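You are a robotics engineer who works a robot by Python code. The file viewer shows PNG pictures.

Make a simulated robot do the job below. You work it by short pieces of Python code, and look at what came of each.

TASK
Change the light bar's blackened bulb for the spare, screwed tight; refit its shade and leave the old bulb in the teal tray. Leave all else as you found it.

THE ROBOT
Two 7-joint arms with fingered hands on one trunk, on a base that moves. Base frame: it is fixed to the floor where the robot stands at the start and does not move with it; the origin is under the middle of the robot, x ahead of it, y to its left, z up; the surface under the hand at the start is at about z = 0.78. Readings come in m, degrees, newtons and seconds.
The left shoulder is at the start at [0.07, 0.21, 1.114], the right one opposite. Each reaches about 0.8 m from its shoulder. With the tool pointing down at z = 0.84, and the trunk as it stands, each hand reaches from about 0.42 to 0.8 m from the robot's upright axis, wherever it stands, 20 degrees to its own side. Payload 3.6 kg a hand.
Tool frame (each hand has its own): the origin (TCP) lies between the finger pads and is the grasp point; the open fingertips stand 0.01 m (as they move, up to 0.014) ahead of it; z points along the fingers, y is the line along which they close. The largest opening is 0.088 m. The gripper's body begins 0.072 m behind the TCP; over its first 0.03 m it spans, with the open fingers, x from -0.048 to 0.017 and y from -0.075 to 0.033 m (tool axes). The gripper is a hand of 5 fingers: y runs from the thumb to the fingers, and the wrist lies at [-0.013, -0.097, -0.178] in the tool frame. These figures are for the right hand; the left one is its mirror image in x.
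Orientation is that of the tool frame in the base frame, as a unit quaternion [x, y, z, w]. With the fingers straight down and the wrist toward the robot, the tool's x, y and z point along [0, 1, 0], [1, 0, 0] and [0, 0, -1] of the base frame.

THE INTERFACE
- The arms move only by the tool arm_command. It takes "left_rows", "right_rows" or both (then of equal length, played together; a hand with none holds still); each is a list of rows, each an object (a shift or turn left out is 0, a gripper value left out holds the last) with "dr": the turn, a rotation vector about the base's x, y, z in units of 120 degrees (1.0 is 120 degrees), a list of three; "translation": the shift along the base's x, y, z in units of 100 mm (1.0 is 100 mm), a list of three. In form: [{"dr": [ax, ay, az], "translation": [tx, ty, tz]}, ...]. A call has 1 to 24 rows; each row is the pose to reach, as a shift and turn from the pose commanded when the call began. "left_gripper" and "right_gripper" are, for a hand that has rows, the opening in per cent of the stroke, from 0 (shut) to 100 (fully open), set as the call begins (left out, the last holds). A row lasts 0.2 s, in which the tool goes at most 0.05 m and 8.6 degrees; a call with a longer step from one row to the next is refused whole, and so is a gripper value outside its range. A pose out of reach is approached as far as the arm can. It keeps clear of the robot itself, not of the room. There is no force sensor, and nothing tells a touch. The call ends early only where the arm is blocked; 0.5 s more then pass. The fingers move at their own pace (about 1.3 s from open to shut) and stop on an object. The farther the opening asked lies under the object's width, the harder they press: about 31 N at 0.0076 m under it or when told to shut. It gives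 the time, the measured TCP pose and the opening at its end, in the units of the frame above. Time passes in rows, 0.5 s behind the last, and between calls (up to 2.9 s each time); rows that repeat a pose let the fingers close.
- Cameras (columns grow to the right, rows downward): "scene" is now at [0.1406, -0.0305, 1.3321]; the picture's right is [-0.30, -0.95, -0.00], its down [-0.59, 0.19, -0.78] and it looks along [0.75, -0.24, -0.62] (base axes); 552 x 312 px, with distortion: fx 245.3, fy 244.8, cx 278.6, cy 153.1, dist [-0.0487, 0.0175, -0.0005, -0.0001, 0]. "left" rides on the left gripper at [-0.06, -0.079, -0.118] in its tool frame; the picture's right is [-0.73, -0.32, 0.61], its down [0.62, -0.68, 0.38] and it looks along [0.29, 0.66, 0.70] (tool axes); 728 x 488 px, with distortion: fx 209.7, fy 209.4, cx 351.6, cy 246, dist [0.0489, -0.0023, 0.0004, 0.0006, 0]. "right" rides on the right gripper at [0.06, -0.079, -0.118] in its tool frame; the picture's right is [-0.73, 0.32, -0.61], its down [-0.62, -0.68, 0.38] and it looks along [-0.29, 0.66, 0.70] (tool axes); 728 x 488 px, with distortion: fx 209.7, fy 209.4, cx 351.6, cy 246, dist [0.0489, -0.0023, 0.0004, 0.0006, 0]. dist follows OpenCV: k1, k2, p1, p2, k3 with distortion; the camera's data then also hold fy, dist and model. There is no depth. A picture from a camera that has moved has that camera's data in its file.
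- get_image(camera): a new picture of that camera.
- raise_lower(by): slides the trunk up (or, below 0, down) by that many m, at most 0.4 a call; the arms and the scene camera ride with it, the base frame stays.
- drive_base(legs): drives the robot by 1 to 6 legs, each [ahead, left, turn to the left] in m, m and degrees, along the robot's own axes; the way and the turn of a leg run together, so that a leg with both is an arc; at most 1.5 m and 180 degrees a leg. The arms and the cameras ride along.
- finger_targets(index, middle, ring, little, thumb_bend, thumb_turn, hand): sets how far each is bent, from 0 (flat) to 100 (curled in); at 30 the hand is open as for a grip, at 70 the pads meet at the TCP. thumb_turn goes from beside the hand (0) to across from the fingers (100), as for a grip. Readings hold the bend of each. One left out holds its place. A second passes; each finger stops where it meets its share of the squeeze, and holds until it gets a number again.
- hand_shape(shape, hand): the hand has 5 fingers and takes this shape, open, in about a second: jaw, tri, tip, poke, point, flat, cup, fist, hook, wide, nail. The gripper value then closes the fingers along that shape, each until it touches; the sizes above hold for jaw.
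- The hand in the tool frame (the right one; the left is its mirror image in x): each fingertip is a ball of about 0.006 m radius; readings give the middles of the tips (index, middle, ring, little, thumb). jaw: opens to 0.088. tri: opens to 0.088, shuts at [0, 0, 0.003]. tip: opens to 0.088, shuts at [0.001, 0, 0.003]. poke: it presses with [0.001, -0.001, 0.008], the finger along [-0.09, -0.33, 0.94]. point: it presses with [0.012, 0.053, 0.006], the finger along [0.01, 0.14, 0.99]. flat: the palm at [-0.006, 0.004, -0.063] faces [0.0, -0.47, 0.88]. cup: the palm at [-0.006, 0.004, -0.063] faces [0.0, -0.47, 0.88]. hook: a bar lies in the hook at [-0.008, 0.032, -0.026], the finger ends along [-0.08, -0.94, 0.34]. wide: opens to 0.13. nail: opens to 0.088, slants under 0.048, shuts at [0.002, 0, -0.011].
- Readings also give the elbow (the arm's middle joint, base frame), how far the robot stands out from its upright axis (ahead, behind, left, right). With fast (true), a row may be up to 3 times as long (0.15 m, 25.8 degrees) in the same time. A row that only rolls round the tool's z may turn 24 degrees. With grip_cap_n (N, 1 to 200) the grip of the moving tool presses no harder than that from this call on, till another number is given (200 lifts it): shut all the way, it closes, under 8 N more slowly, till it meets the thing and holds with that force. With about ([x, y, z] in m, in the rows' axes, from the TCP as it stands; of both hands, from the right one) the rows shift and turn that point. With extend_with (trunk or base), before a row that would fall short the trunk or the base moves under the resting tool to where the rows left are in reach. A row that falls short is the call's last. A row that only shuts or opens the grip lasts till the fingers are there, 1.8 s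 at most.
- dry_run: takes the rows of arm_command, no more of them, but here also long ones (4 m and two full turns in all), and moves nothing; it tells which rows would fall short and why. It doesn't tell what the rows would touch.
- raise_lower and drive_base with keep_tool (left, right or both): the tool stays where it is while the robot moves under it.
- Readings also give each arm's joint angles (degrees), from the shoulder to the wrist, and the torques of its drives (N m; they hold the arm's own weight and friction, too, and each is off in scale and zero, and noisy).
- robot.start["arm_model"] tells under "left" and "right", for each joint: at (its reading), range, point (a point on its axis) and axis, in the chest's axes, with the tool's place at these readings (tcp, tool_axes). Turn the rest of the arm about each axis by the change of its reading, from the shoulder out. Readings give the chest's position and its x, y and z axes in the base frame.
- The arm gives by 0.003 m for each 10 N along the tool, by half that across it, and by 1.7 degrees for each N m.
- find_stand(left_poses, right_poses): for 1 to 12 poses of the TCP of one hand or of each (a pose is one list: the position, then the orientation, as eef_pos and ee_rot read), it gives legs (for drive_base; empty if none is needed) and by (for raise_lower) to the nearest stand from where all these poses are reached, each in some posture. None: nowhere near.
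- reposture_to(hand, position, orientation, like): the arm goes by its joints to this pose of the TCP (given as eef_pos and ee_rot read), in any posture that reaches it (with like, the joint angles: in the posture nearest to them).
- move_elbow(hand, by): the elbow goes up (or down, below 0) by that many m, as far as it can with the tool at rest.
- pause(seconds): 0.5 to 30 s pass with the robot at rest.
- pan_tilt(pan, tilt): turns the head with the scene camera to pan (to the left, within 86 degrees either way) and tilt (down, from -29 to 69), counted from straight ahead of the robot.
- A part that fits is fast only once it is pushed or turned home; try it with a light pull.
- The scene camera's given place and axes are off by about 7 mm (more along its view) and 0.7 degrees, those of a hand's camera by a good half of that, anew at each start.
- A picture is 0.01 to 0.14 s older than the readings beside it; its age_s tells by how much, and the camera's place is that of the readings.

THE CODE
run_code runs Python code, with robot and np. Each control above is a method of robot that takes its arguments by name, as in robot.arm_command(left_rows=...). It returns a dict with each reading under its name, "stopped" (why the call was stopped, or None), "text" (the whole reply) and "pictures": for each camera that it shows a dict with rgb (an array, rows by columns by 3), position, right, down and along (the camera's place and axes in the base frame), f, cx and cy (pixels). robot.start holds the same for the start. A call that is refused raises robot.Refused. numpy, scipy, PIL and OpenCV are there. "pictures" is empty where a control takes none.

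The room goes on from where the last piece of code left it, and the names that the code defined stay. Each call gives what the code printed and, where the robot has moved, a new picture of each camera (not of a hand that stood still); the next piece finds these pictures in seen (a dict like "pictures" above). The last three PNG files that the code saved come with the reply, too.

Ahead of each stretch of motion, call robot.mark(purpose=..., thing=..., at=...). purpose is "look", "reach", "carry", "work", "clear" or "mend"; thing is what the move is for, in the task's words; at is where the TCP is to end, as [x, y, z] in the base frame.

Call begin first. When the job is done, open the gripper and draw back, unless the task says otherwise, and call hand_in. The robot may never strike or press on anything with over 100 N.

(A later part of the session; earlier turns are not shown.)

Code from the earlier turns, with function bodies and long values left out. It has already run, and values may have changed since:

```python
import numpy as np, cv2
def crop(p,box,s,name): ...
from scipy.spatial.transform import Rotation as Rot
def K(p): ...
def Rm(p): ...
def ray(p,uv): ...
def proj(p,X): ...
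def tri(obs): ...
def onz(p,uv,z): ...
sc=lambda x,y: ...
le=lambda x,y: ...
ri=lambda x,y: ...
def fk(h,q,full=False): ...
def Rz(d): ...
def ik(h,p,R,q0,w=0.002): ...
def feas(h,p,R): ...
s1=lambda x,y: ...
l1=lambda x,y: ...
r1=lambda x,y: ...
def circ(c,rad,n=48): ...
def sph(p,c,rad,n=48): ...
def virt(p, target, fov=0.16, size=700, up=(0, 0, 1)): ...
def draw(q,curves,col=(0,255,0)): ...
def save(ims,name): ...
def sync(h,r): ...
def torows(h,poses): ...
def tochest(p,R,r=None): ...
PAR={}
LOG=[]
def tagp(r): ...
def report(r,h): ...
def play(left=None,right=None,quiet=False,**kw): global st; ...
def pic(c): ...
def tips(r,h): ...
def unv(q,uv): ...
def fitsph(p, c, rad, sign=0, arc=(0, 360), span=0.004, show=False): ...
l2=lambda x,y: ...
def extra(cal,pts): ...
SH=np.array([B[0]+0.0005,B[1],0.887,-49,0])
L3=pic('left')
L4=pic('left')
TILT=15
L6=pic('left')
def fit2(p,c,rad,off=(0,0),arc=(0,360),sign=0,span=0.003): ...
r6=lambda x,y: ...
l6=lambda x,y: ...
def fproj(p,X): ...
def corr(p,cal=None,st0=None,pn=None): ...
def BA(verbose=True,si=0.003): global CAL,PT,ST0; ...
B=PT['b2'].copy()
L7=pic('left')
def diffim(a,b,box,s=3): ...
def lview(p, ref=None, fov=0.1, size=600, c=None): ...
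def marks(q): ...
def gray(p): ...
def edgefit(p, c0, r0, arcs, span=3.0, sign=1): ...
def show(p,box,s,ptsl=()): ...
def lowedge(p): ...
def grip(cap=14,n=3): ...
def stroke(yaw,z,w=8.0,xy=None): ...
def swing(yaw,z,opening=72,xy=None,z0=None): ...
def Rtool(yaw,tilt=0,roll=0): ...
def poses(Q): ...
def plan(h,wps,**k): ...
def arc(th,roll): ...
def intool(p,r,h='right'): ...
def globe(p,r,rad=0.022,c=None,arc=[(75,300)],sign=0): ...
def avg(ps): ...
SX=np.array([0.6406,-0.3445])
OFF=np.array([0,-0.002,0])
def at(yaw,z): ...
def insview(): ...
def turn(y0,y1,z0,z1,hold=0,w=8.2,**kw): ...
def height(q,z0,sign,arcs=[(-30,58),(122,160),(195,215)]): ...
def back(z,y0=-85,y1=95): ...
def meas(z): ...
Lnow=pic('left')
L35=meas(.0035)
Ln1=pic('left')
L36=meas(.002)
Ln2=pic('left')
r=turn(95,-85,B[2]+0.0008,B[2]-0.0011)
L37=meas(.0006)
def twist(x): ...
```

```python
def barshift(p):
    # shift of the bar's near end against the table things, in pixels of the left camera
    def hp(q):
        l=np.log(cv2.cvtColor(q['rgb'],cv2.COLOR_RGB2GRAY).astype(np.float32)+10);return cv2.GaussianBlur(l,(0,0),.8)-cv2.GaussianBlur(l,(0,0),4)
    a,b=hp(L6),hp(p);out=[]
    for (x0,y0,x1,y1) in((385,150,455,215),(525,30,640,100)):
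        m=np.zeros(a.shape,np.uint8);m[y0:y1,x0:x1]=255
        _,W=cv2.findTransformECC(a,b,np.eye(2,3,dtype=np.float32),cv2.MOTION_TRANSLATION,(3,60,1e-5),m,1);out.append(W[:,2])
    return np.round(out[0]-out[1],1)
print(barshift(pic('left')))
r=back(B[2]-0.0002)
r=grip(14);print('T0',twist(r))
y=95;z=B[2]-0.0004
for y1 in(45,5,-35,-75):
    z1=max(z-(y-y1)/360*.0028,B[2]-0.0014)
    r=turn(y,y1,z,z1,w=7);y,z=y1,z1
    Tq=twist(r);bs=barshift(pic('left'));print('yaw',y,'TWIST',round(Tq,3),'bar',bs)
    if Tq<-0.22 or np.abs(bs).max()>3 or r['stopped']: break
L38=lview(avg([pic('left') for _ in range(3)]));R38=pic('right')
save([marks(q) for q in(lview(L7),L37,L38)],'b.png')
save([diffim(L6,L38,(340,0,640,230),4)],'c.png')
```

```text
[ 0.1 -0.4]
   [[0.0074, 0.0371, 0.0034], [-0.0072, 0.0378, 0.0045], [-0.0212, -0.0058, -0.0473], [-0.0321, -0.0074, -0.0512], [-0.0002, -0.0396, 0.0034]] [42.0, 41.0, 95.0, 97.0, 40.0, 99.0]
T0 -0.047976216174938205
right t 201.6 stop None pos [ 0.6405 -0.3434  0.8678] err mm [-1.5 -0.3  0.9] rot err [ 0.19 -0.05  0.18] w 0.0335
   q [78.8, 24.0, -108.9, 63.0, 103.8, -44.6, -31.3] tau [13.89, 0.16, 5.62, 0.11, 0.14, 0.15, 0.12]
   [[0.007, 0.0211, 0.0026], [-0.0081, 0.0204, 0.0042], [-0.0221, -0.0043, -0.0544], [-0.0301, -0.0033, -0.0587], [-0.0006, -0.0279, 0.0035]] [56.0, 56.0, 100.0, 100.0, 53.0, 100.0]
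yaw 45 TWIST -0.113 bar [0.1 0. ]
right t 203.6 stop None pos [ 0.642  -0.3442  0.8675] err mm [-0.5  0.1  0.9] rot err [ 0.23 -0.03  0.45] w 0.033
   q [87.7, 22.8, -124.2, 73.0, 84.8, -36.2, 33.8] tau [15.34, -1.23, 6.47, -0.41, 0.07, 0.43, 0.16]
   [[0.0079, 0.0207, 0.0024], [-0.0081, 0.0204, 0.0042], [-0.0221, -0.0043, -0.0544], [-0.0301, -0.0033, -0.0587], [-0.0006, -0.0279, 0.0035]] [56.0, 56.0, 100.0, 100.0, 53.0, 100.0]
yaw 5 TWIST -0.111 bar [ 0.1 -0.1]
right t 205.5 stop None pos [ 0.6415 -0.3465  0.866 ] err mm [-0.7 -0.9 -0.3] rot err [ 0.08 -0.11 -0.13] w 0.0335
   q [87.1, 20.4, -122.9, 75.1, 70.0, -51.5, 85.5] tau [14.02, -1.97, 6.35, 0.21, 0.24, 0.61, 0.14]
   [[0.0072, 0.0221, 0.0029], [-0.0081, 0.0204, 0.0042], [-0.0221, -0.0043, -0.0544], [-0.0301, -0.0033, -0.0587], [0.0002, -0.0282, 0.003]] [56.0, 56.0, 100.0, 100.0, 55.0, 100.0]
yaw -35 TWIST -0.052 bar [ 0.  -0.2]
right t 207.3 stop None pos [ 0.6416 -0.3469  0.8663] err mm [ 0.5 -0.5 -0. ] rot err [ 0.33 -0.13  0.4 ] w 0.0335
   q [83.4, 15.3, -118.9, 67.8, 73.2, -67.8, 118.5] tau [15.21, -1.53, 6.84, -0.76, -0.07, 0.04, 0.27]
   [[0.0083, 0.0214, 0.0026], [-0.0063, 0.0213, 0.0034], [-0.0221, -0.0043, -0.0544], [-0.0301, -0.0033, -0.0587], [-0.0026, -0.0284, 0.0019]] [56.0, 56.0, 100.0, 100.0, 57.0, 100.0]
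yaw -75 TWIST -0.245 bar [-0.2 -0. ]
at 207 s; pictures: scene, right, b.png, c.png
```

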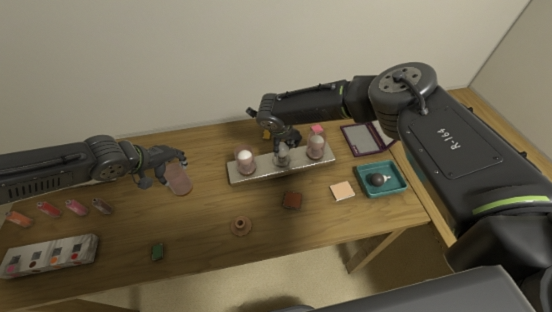

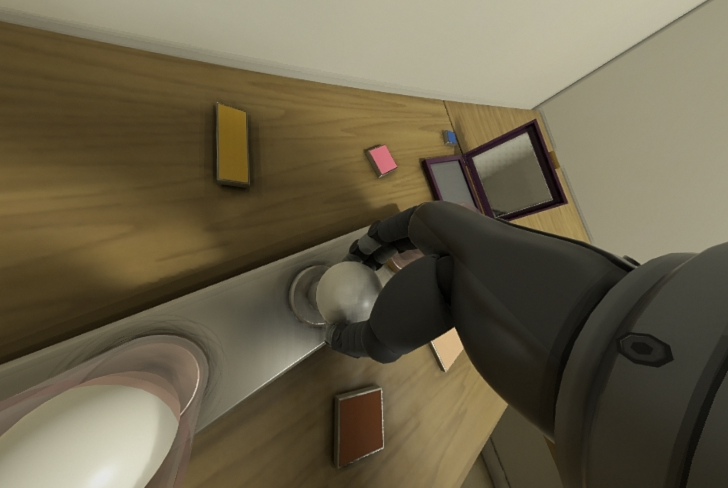

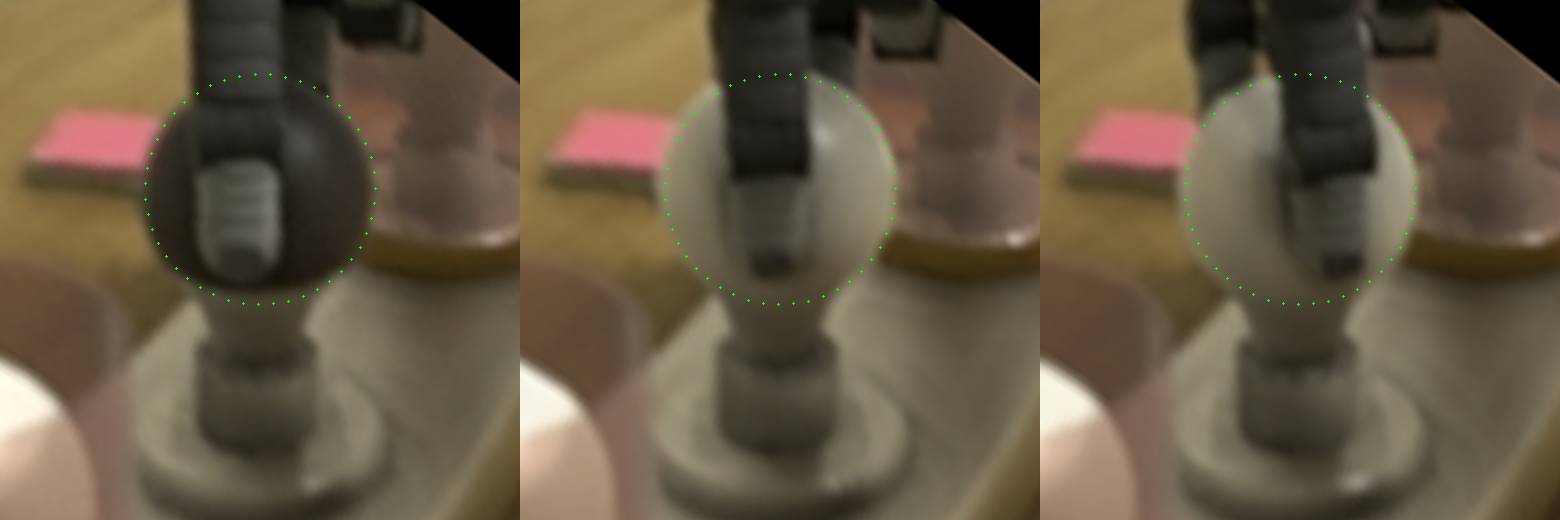

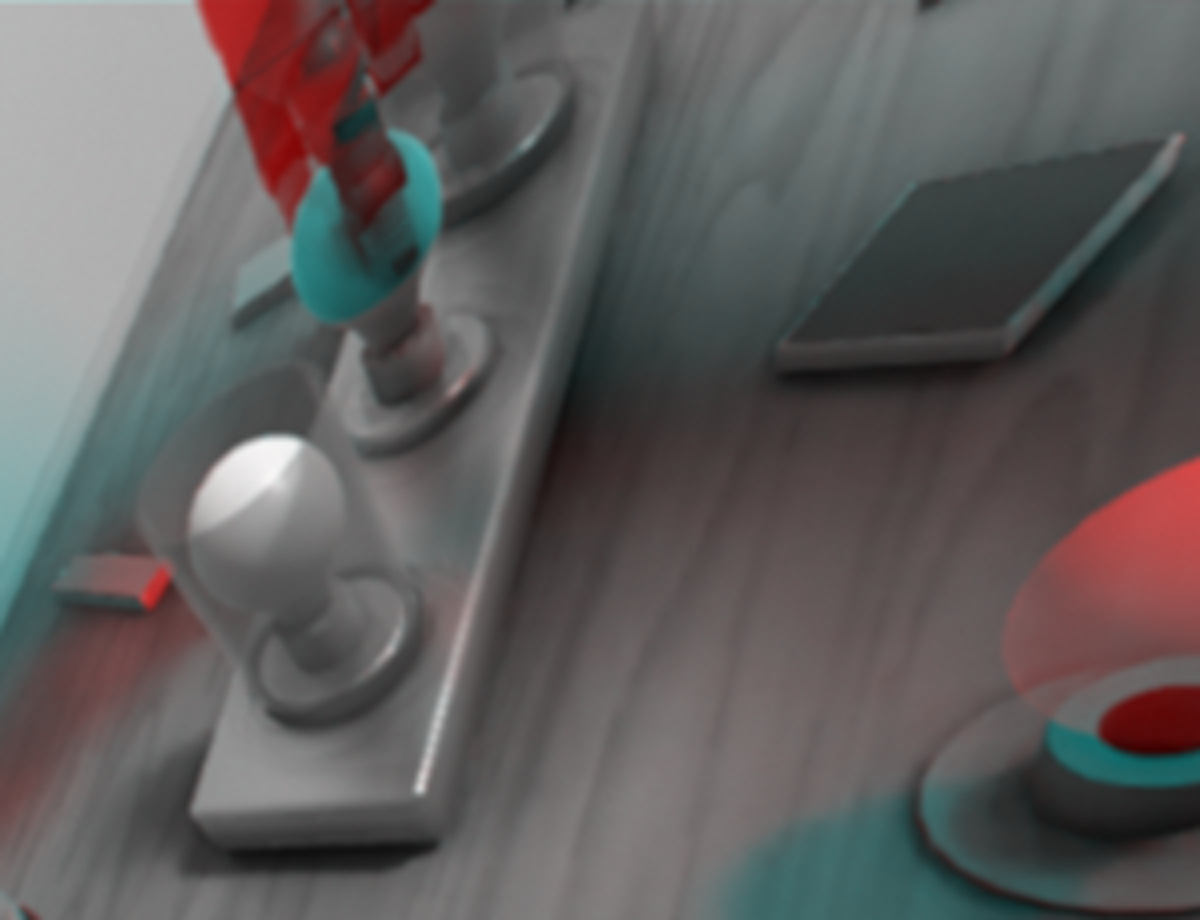

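```python
r=turn(-75,-90,B[2]-0.0014,B[2]-0.0014,w=4)
print('TWIST',round(twist(r),3),'bar',barshift(pic('left')))
xs=[robot.get_image(camera='scene') for _ in range(4)];print([round(twist(x),3) for x in xs if 'right_joint torques' in x])
L39=meas(-.0006);R39=pic('right')
save([marks(q) for q in(lview(L7),L38,L39)],'b.png')
save([show(p,(280,250,390,345),7) for p in(R38,R39)],'c.png')
```

```text
right t 208.9 stop None pos [ 0.6396 -0.3472  0.8664] err mm [-1.  -0.8  0.1] rot err [ 0.06 -0.19  0.55] w 0.034
   q [81.8, 13.5, -116.6, 63.8, 75.9, -73.4, 129.0] tau [15.68, -1.13, 6.72, -1.08, -0.19, -0.03, 0.37]
   [[0.0067, 0.0214, 0.0027], [-0.0063, 0.0213, 0.0034], [-0.0221, -0.0043, -0.0544], [-0.0301, -0.0033, -0.0587], [-0.0021, -0.0279, 0.0019]] [56.0, 56.0, 100.0, 100.0, 56.0, 100.0]
TWIST -0.332 bar [-0.3 -0.1]
[]
HEIGHT (np.float64(-0.84), np.float64(259.4), np.float64(117.7))
at 209 s; pictures: scene, right, b.png, c.png
```

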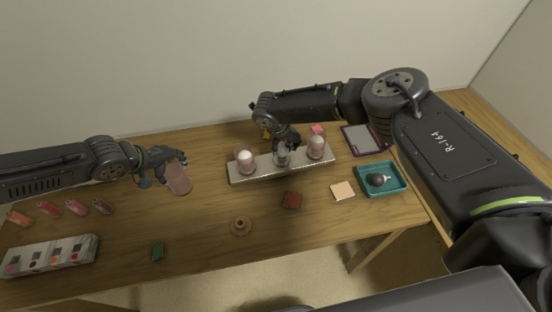

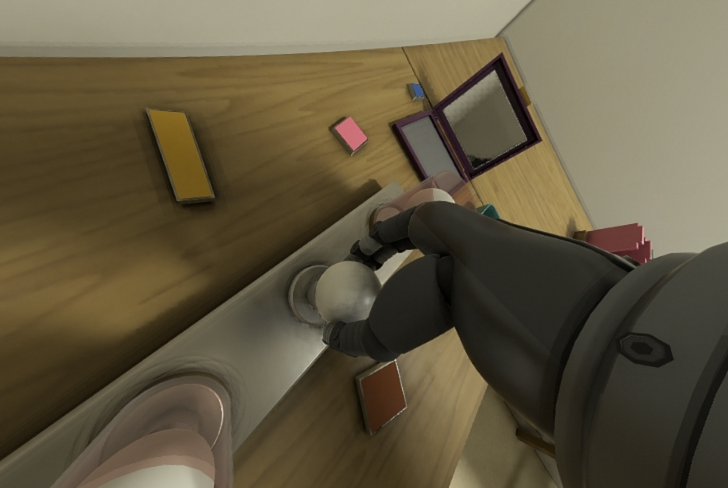

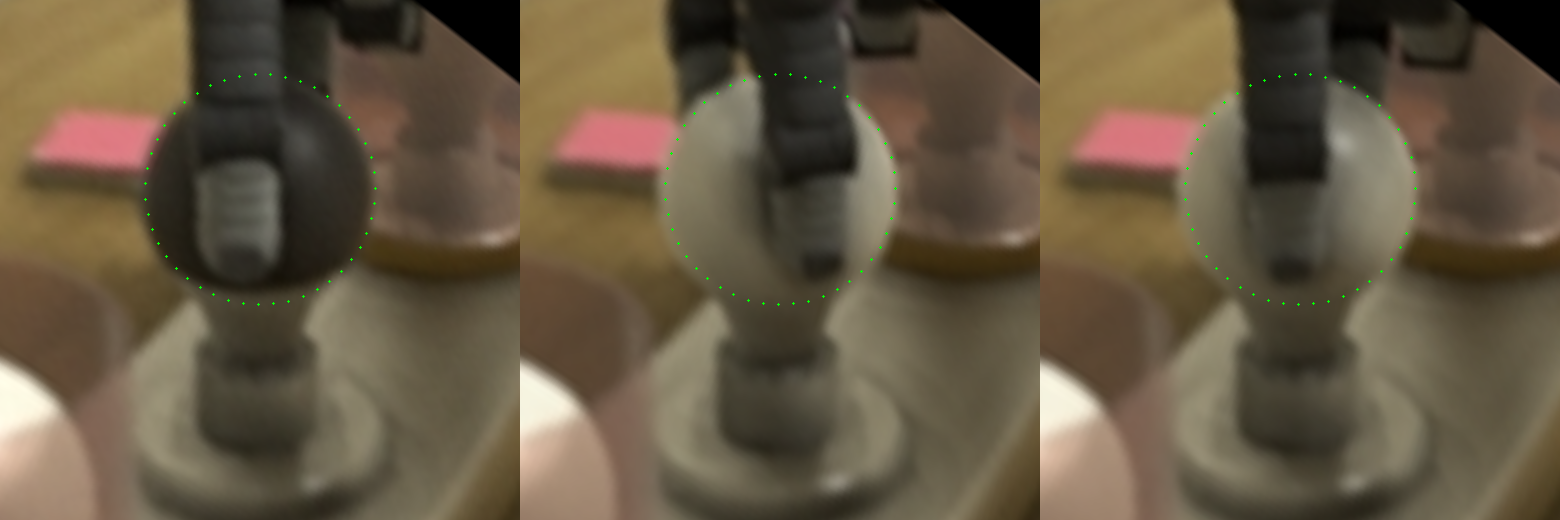

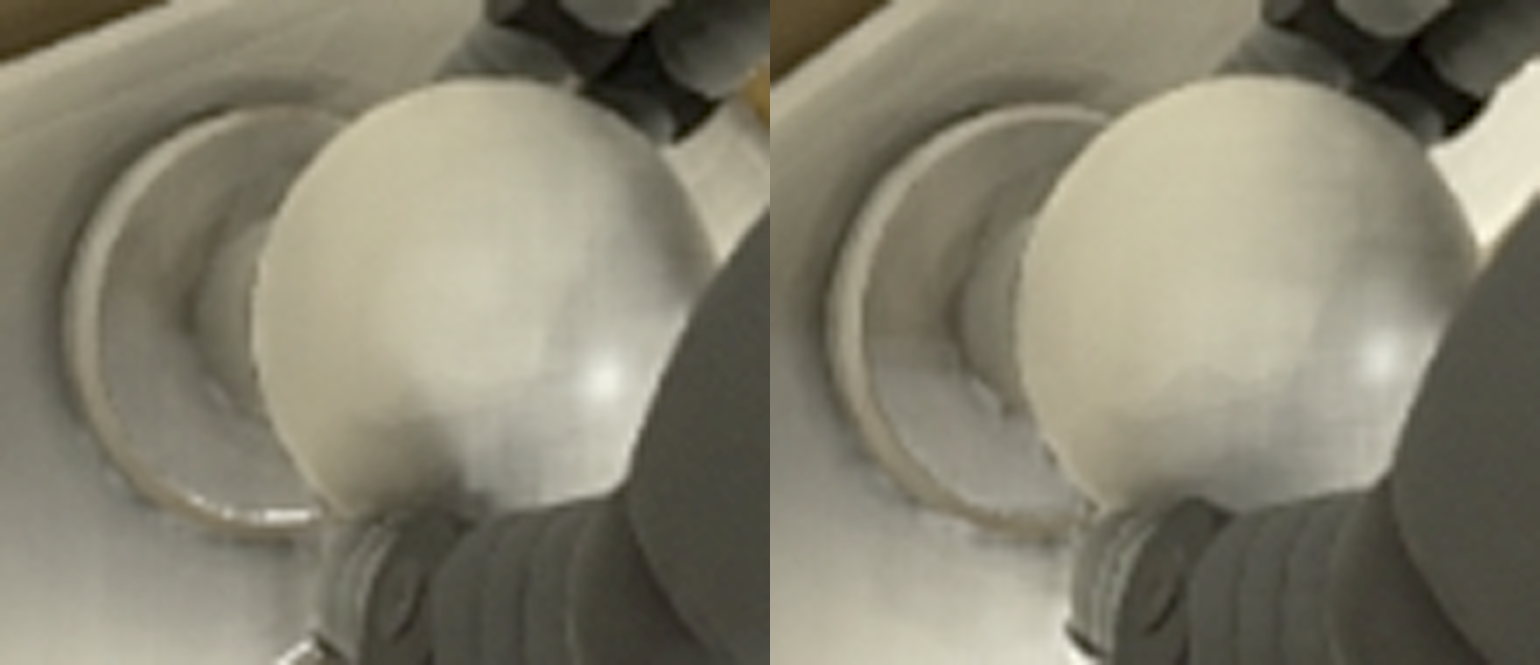

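```python
Q=np.array([at(y,B[2]-0.0014) for y in(-95,-100,-105)])
d=robot.dry_run(right_rows=torows('right',poses(Q)));print(d['text'][:300])
if 'every row' in d['text']:
    r=turn(-90,-105,B[2]-0.0014,B[2]-0.0014,w=4)
    print('TWIST',round(twist(r),3),'bar',barshift(pic('left')))
    L40=meas(-.0006);R40=pic('right')
    save([marks(q) for q in(lview(L7),L39,L40)],'b.png')
    save([show(p,(280,250,390,345),7) for p in(R39,R40)],'c.png')
```

```text
every row is in reach
right fingertips at the last pose, as now bent (base frame): [[0.642, -0.367, 0.858], [0.628, -0.364, 0.858], [0.616, -0.351, 0.92], [0.607, -0.35, 0.924], [0.645, -0.319, 0.872]]
right t 210.6 stop None pos [ 0.6401 -0.3471  0.8666] err mm [ 0.  -0.7  0.3] rot err [ 0.13 -0.25  0.95] w 0.033
   q [81.7, 10.6, -117.7, 58.7, 82.0, -76.4, 139.0] tau [17.53, -1.32, 6.55, -1.74, -0.31, 0.72, 0.7]
   [[0.0067, 0.0214, 0.0027], [-0.0059, 0.021, 0.0023], [-0.0221, -0.0043, -0.0544], [-0.0301, -0.0033, -0.0587], [-0.0047, -0.0269, 0.0015]] [56.0, 56.0, 100.0, 100.0, 56.0, 100.0]
TWIST -0.59 bar [-0.1 -0.3]
HEIGHT (np.float64(-0.77), np.float64(258.5), np.float64(118.2))
at 211 s; pictures: scene, right, b.png, c.png
```

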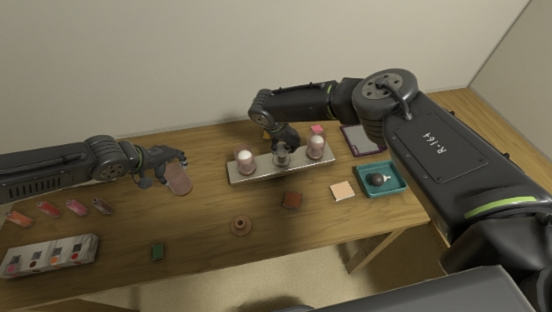

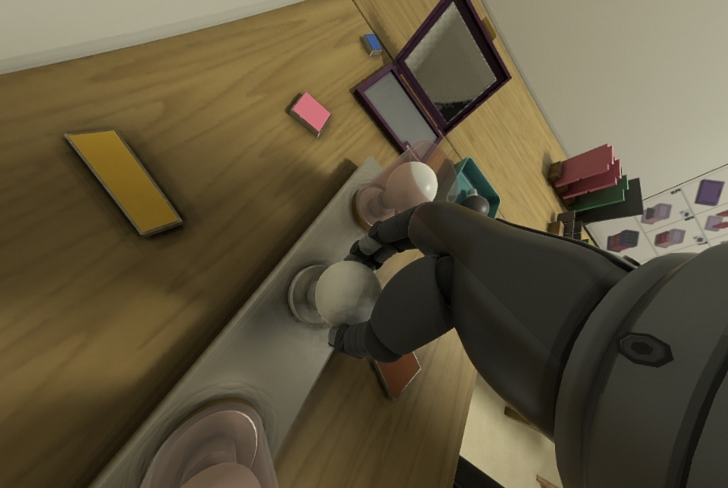

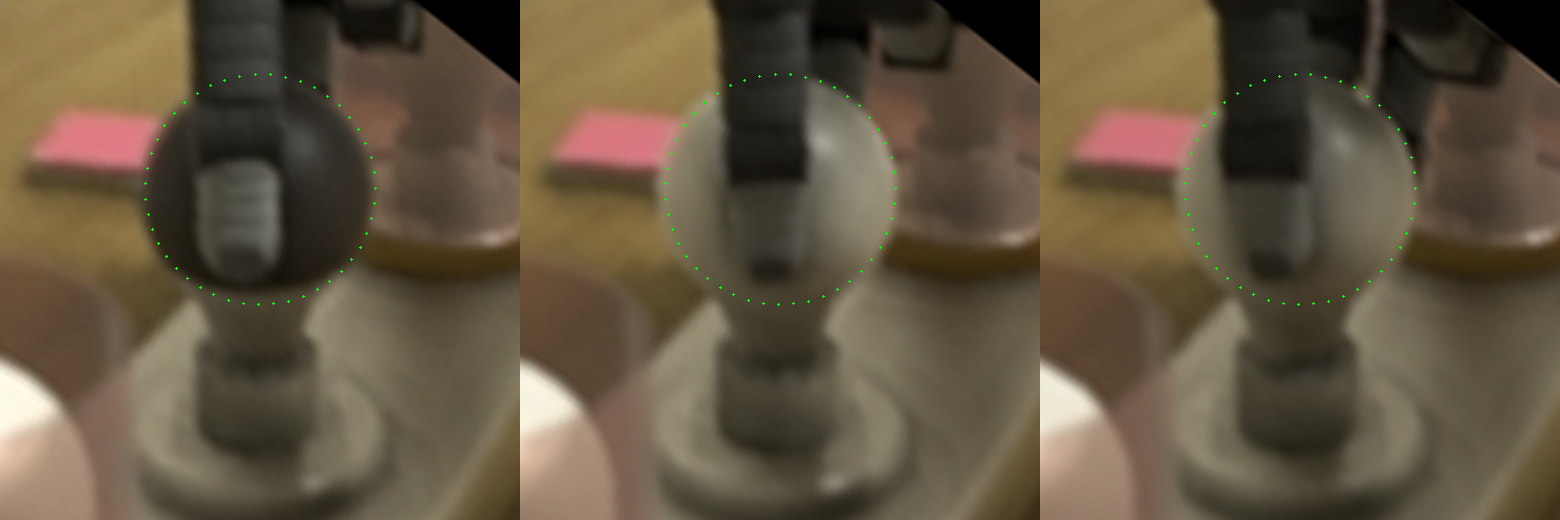

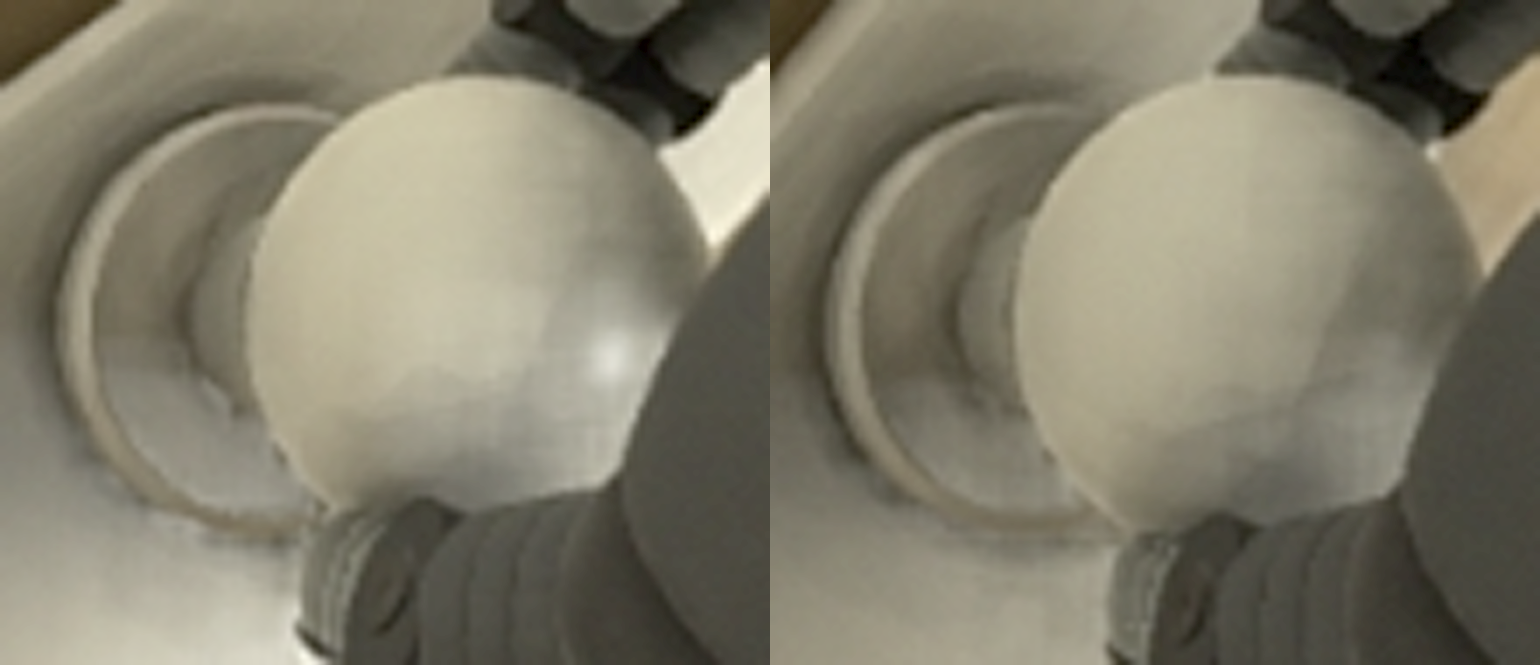

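```python
cur=PAR['right'].copy();REST=np.array([0.50,-0.53,0.975,-5,TILT,0])
robot.mark(purpose="clear",thing="spare bulb",at=REST[:3].tolist())
Q=np.vstack([[cur]*3,plan('right',[np.r_[B[:2],0.905,-100,TILT,0],np.r_[0.63,-0.352,0.955,-85,TILT,0],[0.56,-0.44,0.98,-42,TILT,0],REST],v=0.03,w=8)])
d=robot.dry_run(right_rows=torows('right',poses(Q[:24])));print(len(Q),d['text'][:200])
assert 'every row' in d['text'] and len(Q)<=24
r=play(right=Q,right_gripper=85)
L41=meas(-.0006);R41=pic('right')
save([marks(q) for q in(L6,L41)],'b.png')
robot.mark(purpose="carry",thing="shade",at=SH[:3].tolist())
SH6=np.r_[SH,0][:6]
Q=plan('left',[[0.672,-0.13,0.99,-55,0],[0.65,-0.28,1.002,-50,0],SH6+[0,0,0.098,0,0,0]],v=0.032)
d=robot.dry_run(left_rows=torows('left',poses(Q[:24])));print(len(Q),d['text'][:200])
assert 'every row' in d['text']
r=play(left=Q)
L42=pic('left');R42=pic('right');S42=pic('scene')
save([virt(p,B+[0,0,.02],0.2,640)['rgb'] for p in(L42,R42,S42)],'a.png')
```

```text
19 every row is in reach
right fingertips at the last pose, as now bent (base frame): [[0.52, -0.525, 0.967], [0.519, -0.538, 0.967], [0.508, -0.553, 1.029], [0.509, -0.562, 1.033], [0.473, -0.533, 0.98]
right t 216.7 stop None pos [ 0.5007 -0.5297  0.9756] err mm [0.7 0.3 0.6] rot err [ 0.07  0.05 -0.08] w 0.0729
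   q [103.7, 65.2, -122.2, 99.3, 83.8, -48.8, 22.7] tau [10.26, -2.74, 7.92, -0.33, -0.06, 0.35, 0.08]
HEIGHT (np.float64(-0.83), np.float64(253.4), np.float64(120.7))
13 every row is in reach
left fingertips at the last pose, as now bent (base frame): [[0.649, -0.372, 0.982], [0.661, -0.364, 0.982], [0.65, -0.329, 1.04], [0.657, -0.322, 1.044], [0.613, -0.321, 0.982]]
left t 220.5 stop None pos [ 0.6351 -0.3469  0.9849] err mm [-1.9 -0.8 -0.1] rot err [ 0.04 -0.11 -0.14] w 0.0499
   q [88.1, 3.2, -105.6, 73.5, 61.6, -48.8, 55.6] tau [22.05, 0.53, 4.78, -0.09, -0.23, 0.37, -0.09]
at 221 s; pictures: scene, right, left, b.png, a.png
```

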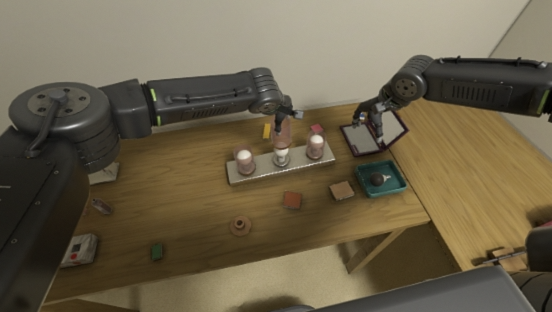

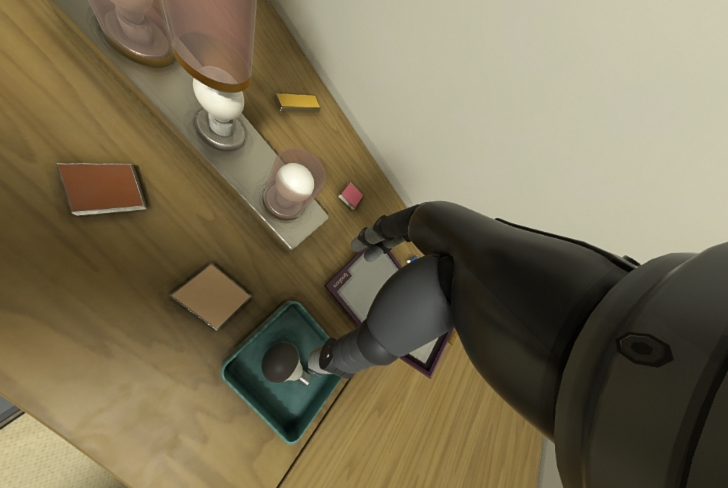

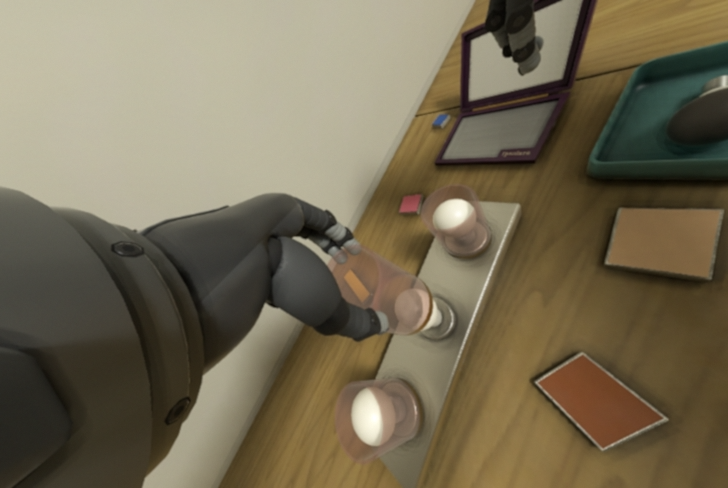

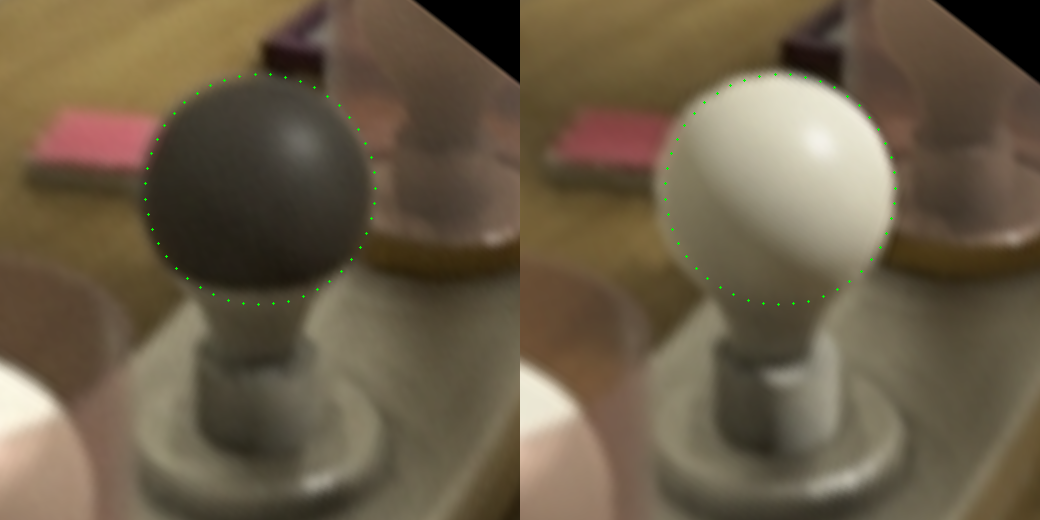

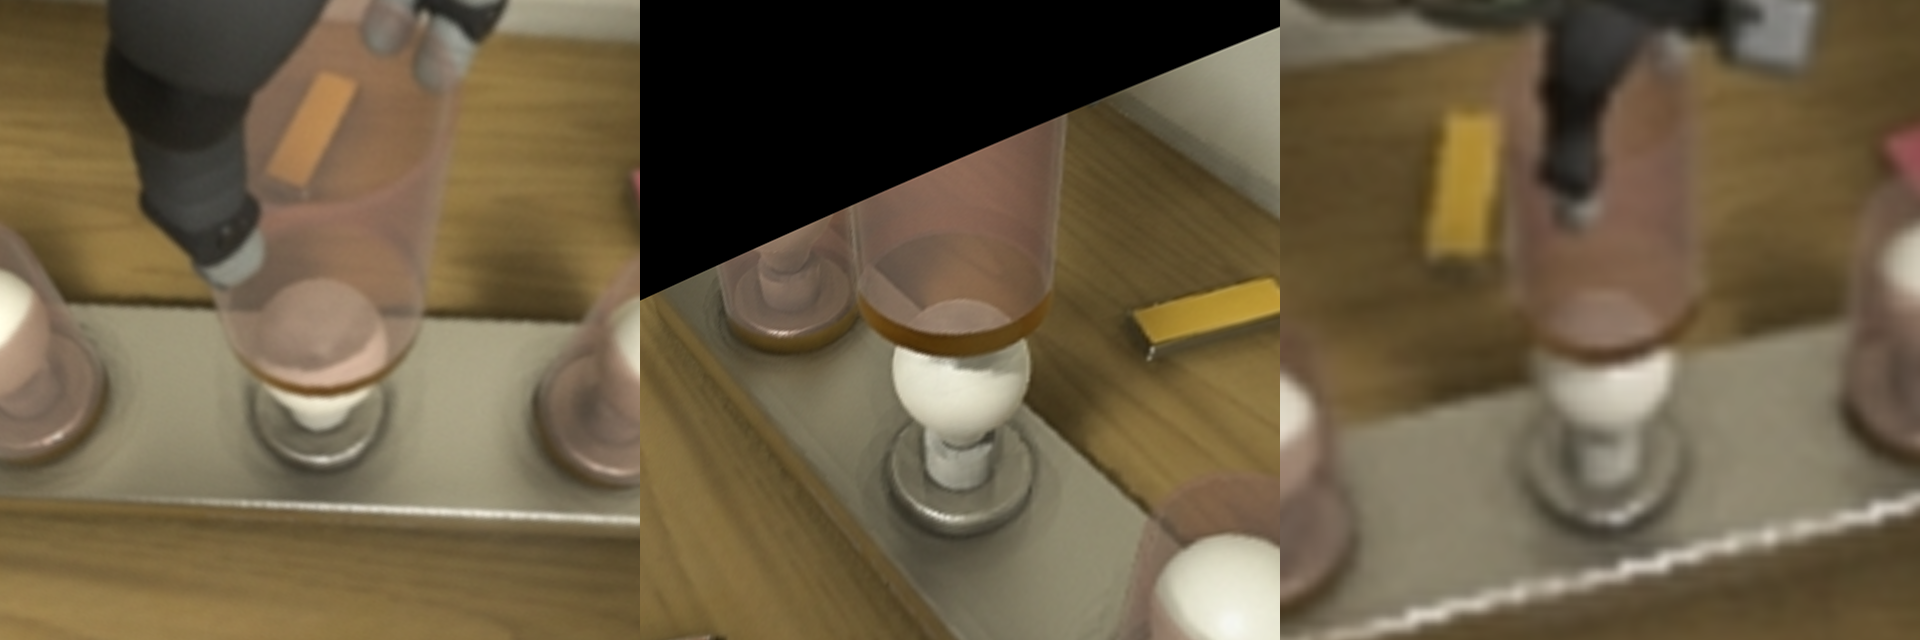

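```python
def ringview(zr,c=None,size=800):
    ims=[];c=SX if c is None else c;out=[]
    for cam in('right','left'):
        p=avg([pic(cam) for _ in range(2)]);out.append(p)
        v=virt(p,[SX[0],SX[1],(zr+0.81)/2],0.06+max(0.035,(zr-0.8)*0.8),size);v['rgb']=np.clip((v['rgb']/255.)**0.8*290,0,255).astype(np.uint8)
        a=draw(v,[circ([*c,zr],.029,72),circ([*c,zr+.008],.029,72)]);v['rgb']=a
        ims.append(draw(v,[circ([*SX,0.8125],.025,60),sph(v,np.r_[SX,B[2]-.0009],.0225)],(255,0,0)))
    save(ims,'a.png');return out
Rr,Lr=ringview(0.904)
save([show(p,(310,220,450,350),4) for p in(L3,L4,Lr)],'b.png')
```

```text
at 221 s; pictures: a.png, b.png
```

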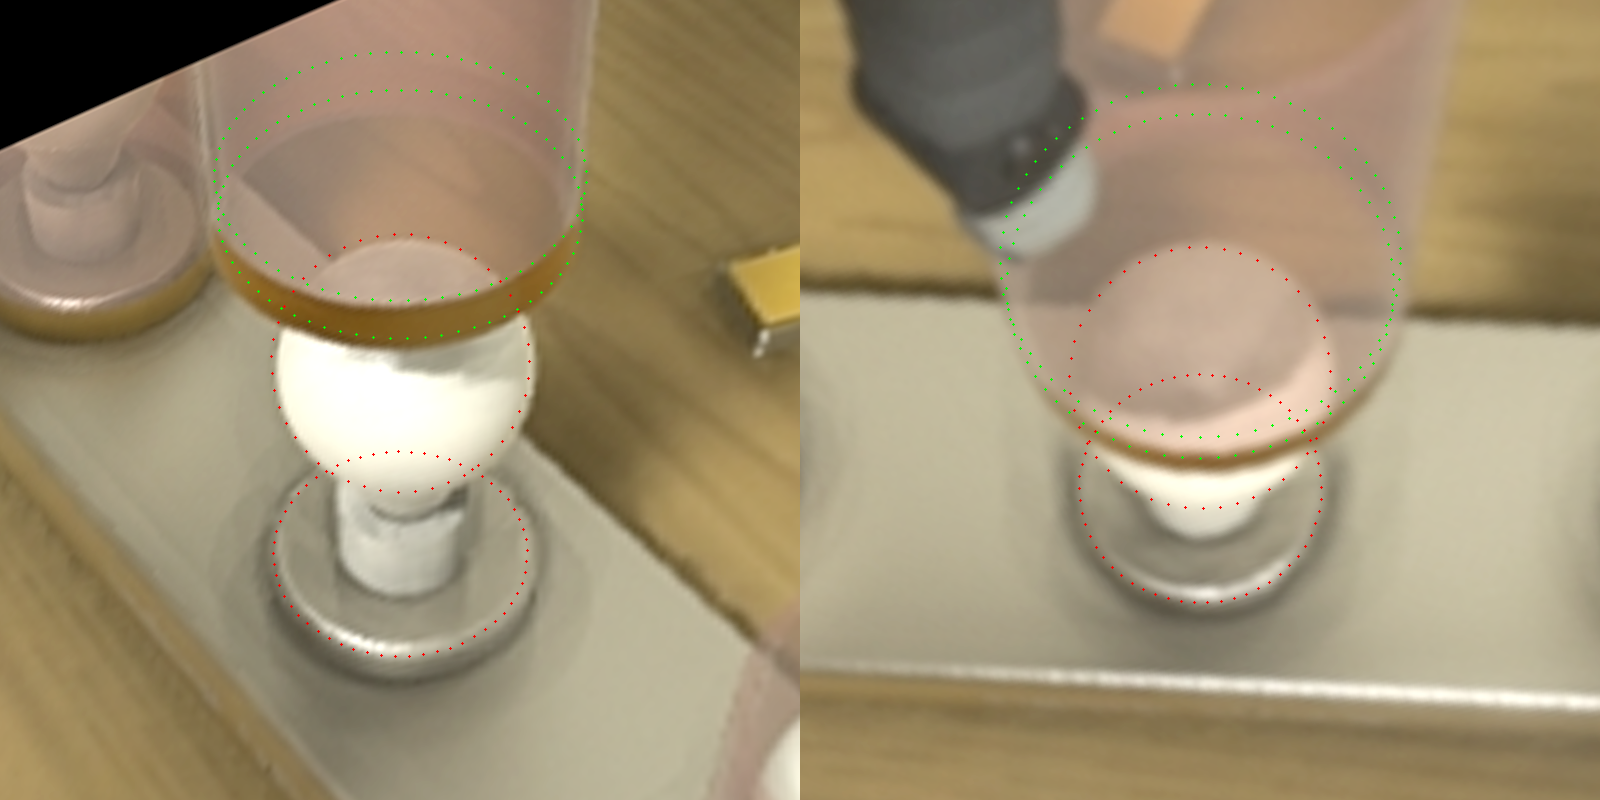

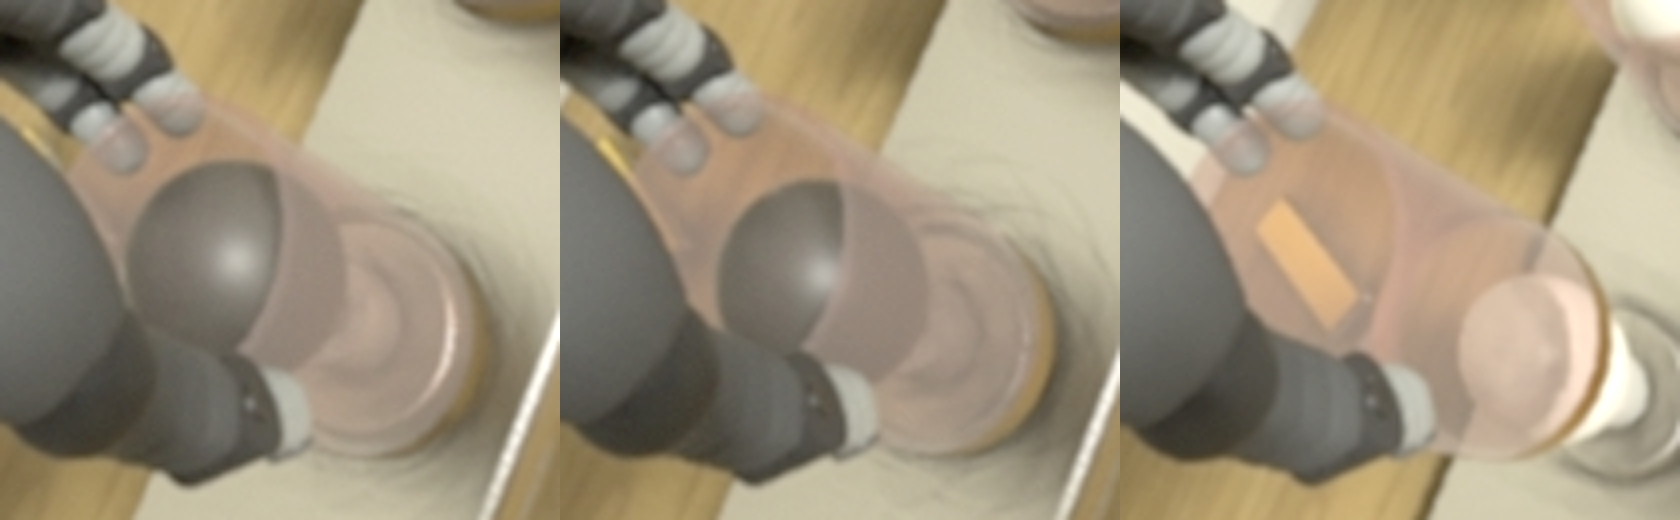

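```python
dxy=np.array([0.0022,0.0003,0,0,0,0])
Q=plan('left',[SH6+dxy+[0,0,.09,0,0,0],SH6+dxy+[0,0,.013,0,0,0]],v=0.011)
r=play(left=Q)
Rr,Lr=ringview(0.819)
save([show(p,(310,220,450,350),4) for p in(L3,L4,Lr)],'b.png')
```

```text
left t 222.9 stop None pos [ 0.6392 -0.3459  0.9014] err mm [-0.  -0.1  1.4] rot err [ 0.15 -0.07 -0.14] w 0.0499
   q [79.6, -0.3, -110.5, 64.3, 55.8, -40.9, 57.0] tau [20.27, -0.65, 4.52, -0.79, -0.13, 0.42, -0.04]
at 223 s; pictures: scene, left, a.png, b.png
```

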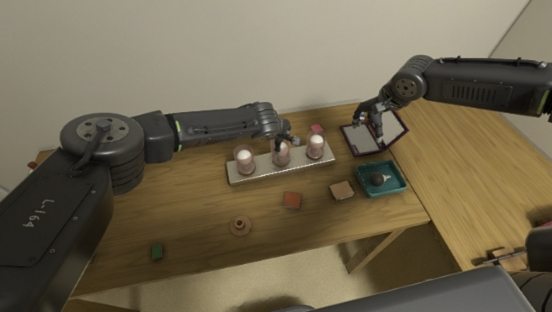

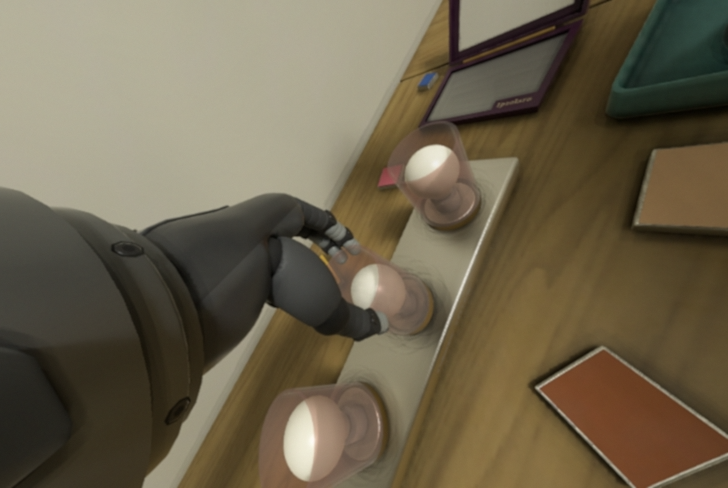

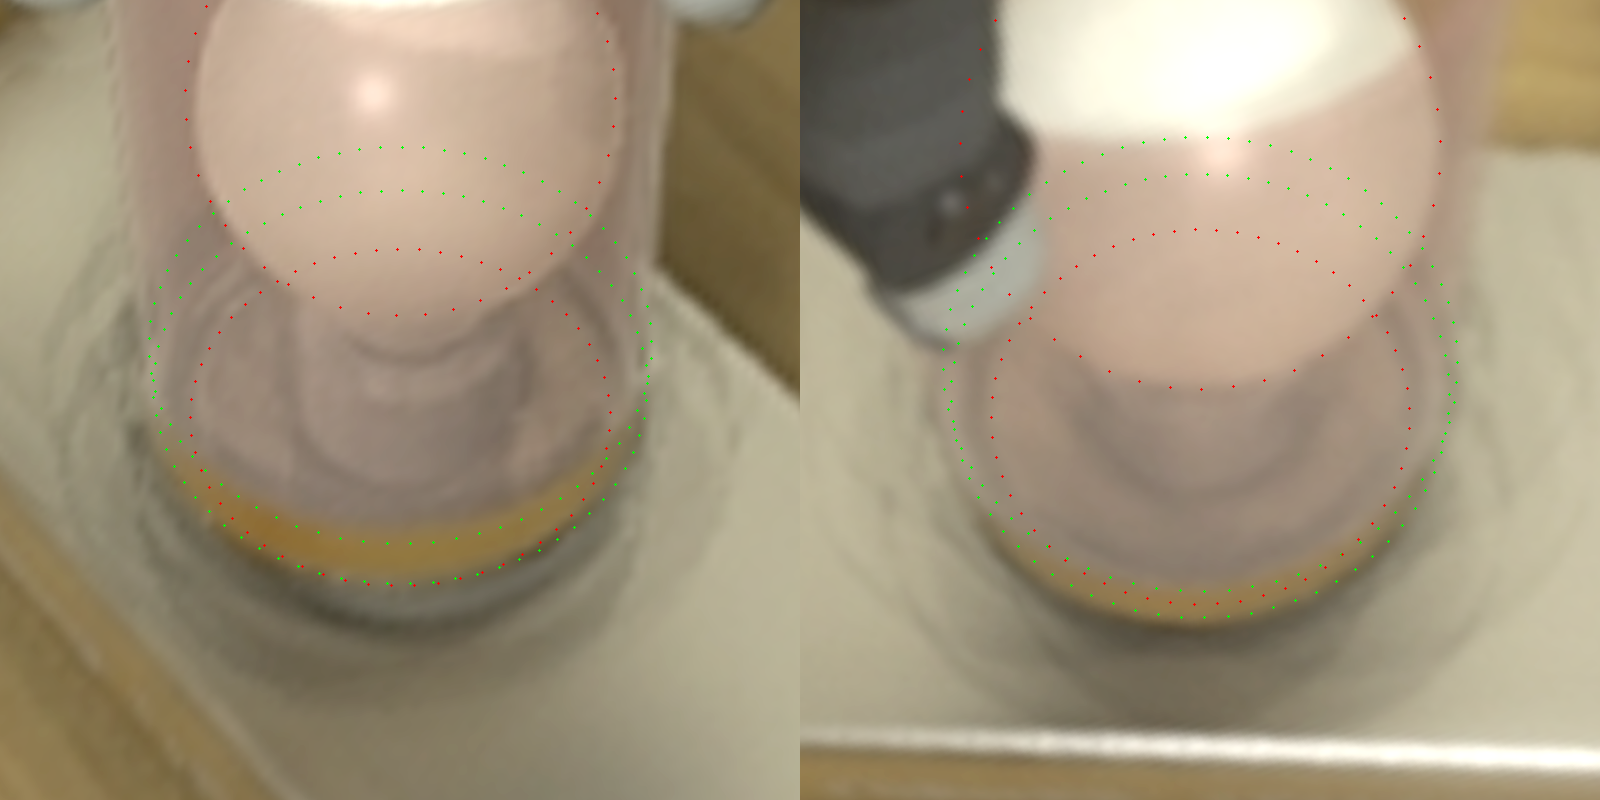

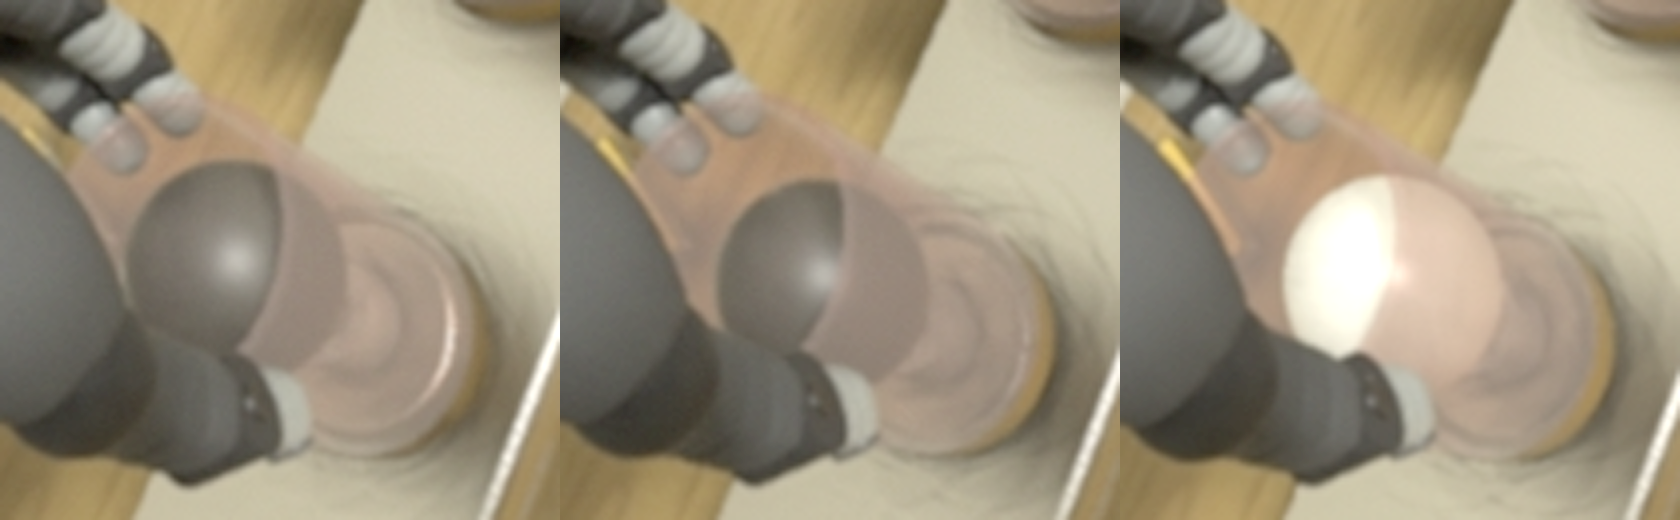

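```python
dxy2=dxy+[0.001,-0.0004,0,0,0,0]
Q=np.array([SH6+dxy2+[0,0,z,0,0,0] for z in(.0115,.008,.0045,.0015,-.0005,-.0015)])
r=play(left=Q);print(r['left_fingertips'])
Rr,Lr=ringview(0.806)
save([show(p,(310,220,450,350),4) for p in(L3,Lr)],'b.png')
save([virt(Rr,[*c[:2],0.83],0.1,520)['rgb'] for c in(PT['b1'],SX,PT['b3'])],'c.png')
```

```text
left t 224.6 stop None pos [ 0.6394 -0.3461  0.8876] err mm [-0.8  0.1  2.1] rot err [-0.04  0.11 -0.14] w 0.0503
   q [77.8, -1.1, -110.6, 61.9, 55.1, -39.5, 56.4] tau [17.16, 0.7, 2.92, -0.68, -0.08, -0.65, -0.11]
[[-0.0081, 0.0291, 0.0028], [0.0073, 0.031, 0.0024], [0.0211, -0.0026, -0.0548], [0.031, -0.0037, -0.059], [-0.001, -0.0323, 0.004]]
at 225 s; pictures: scene, left, a.png, b.png, c.png
```

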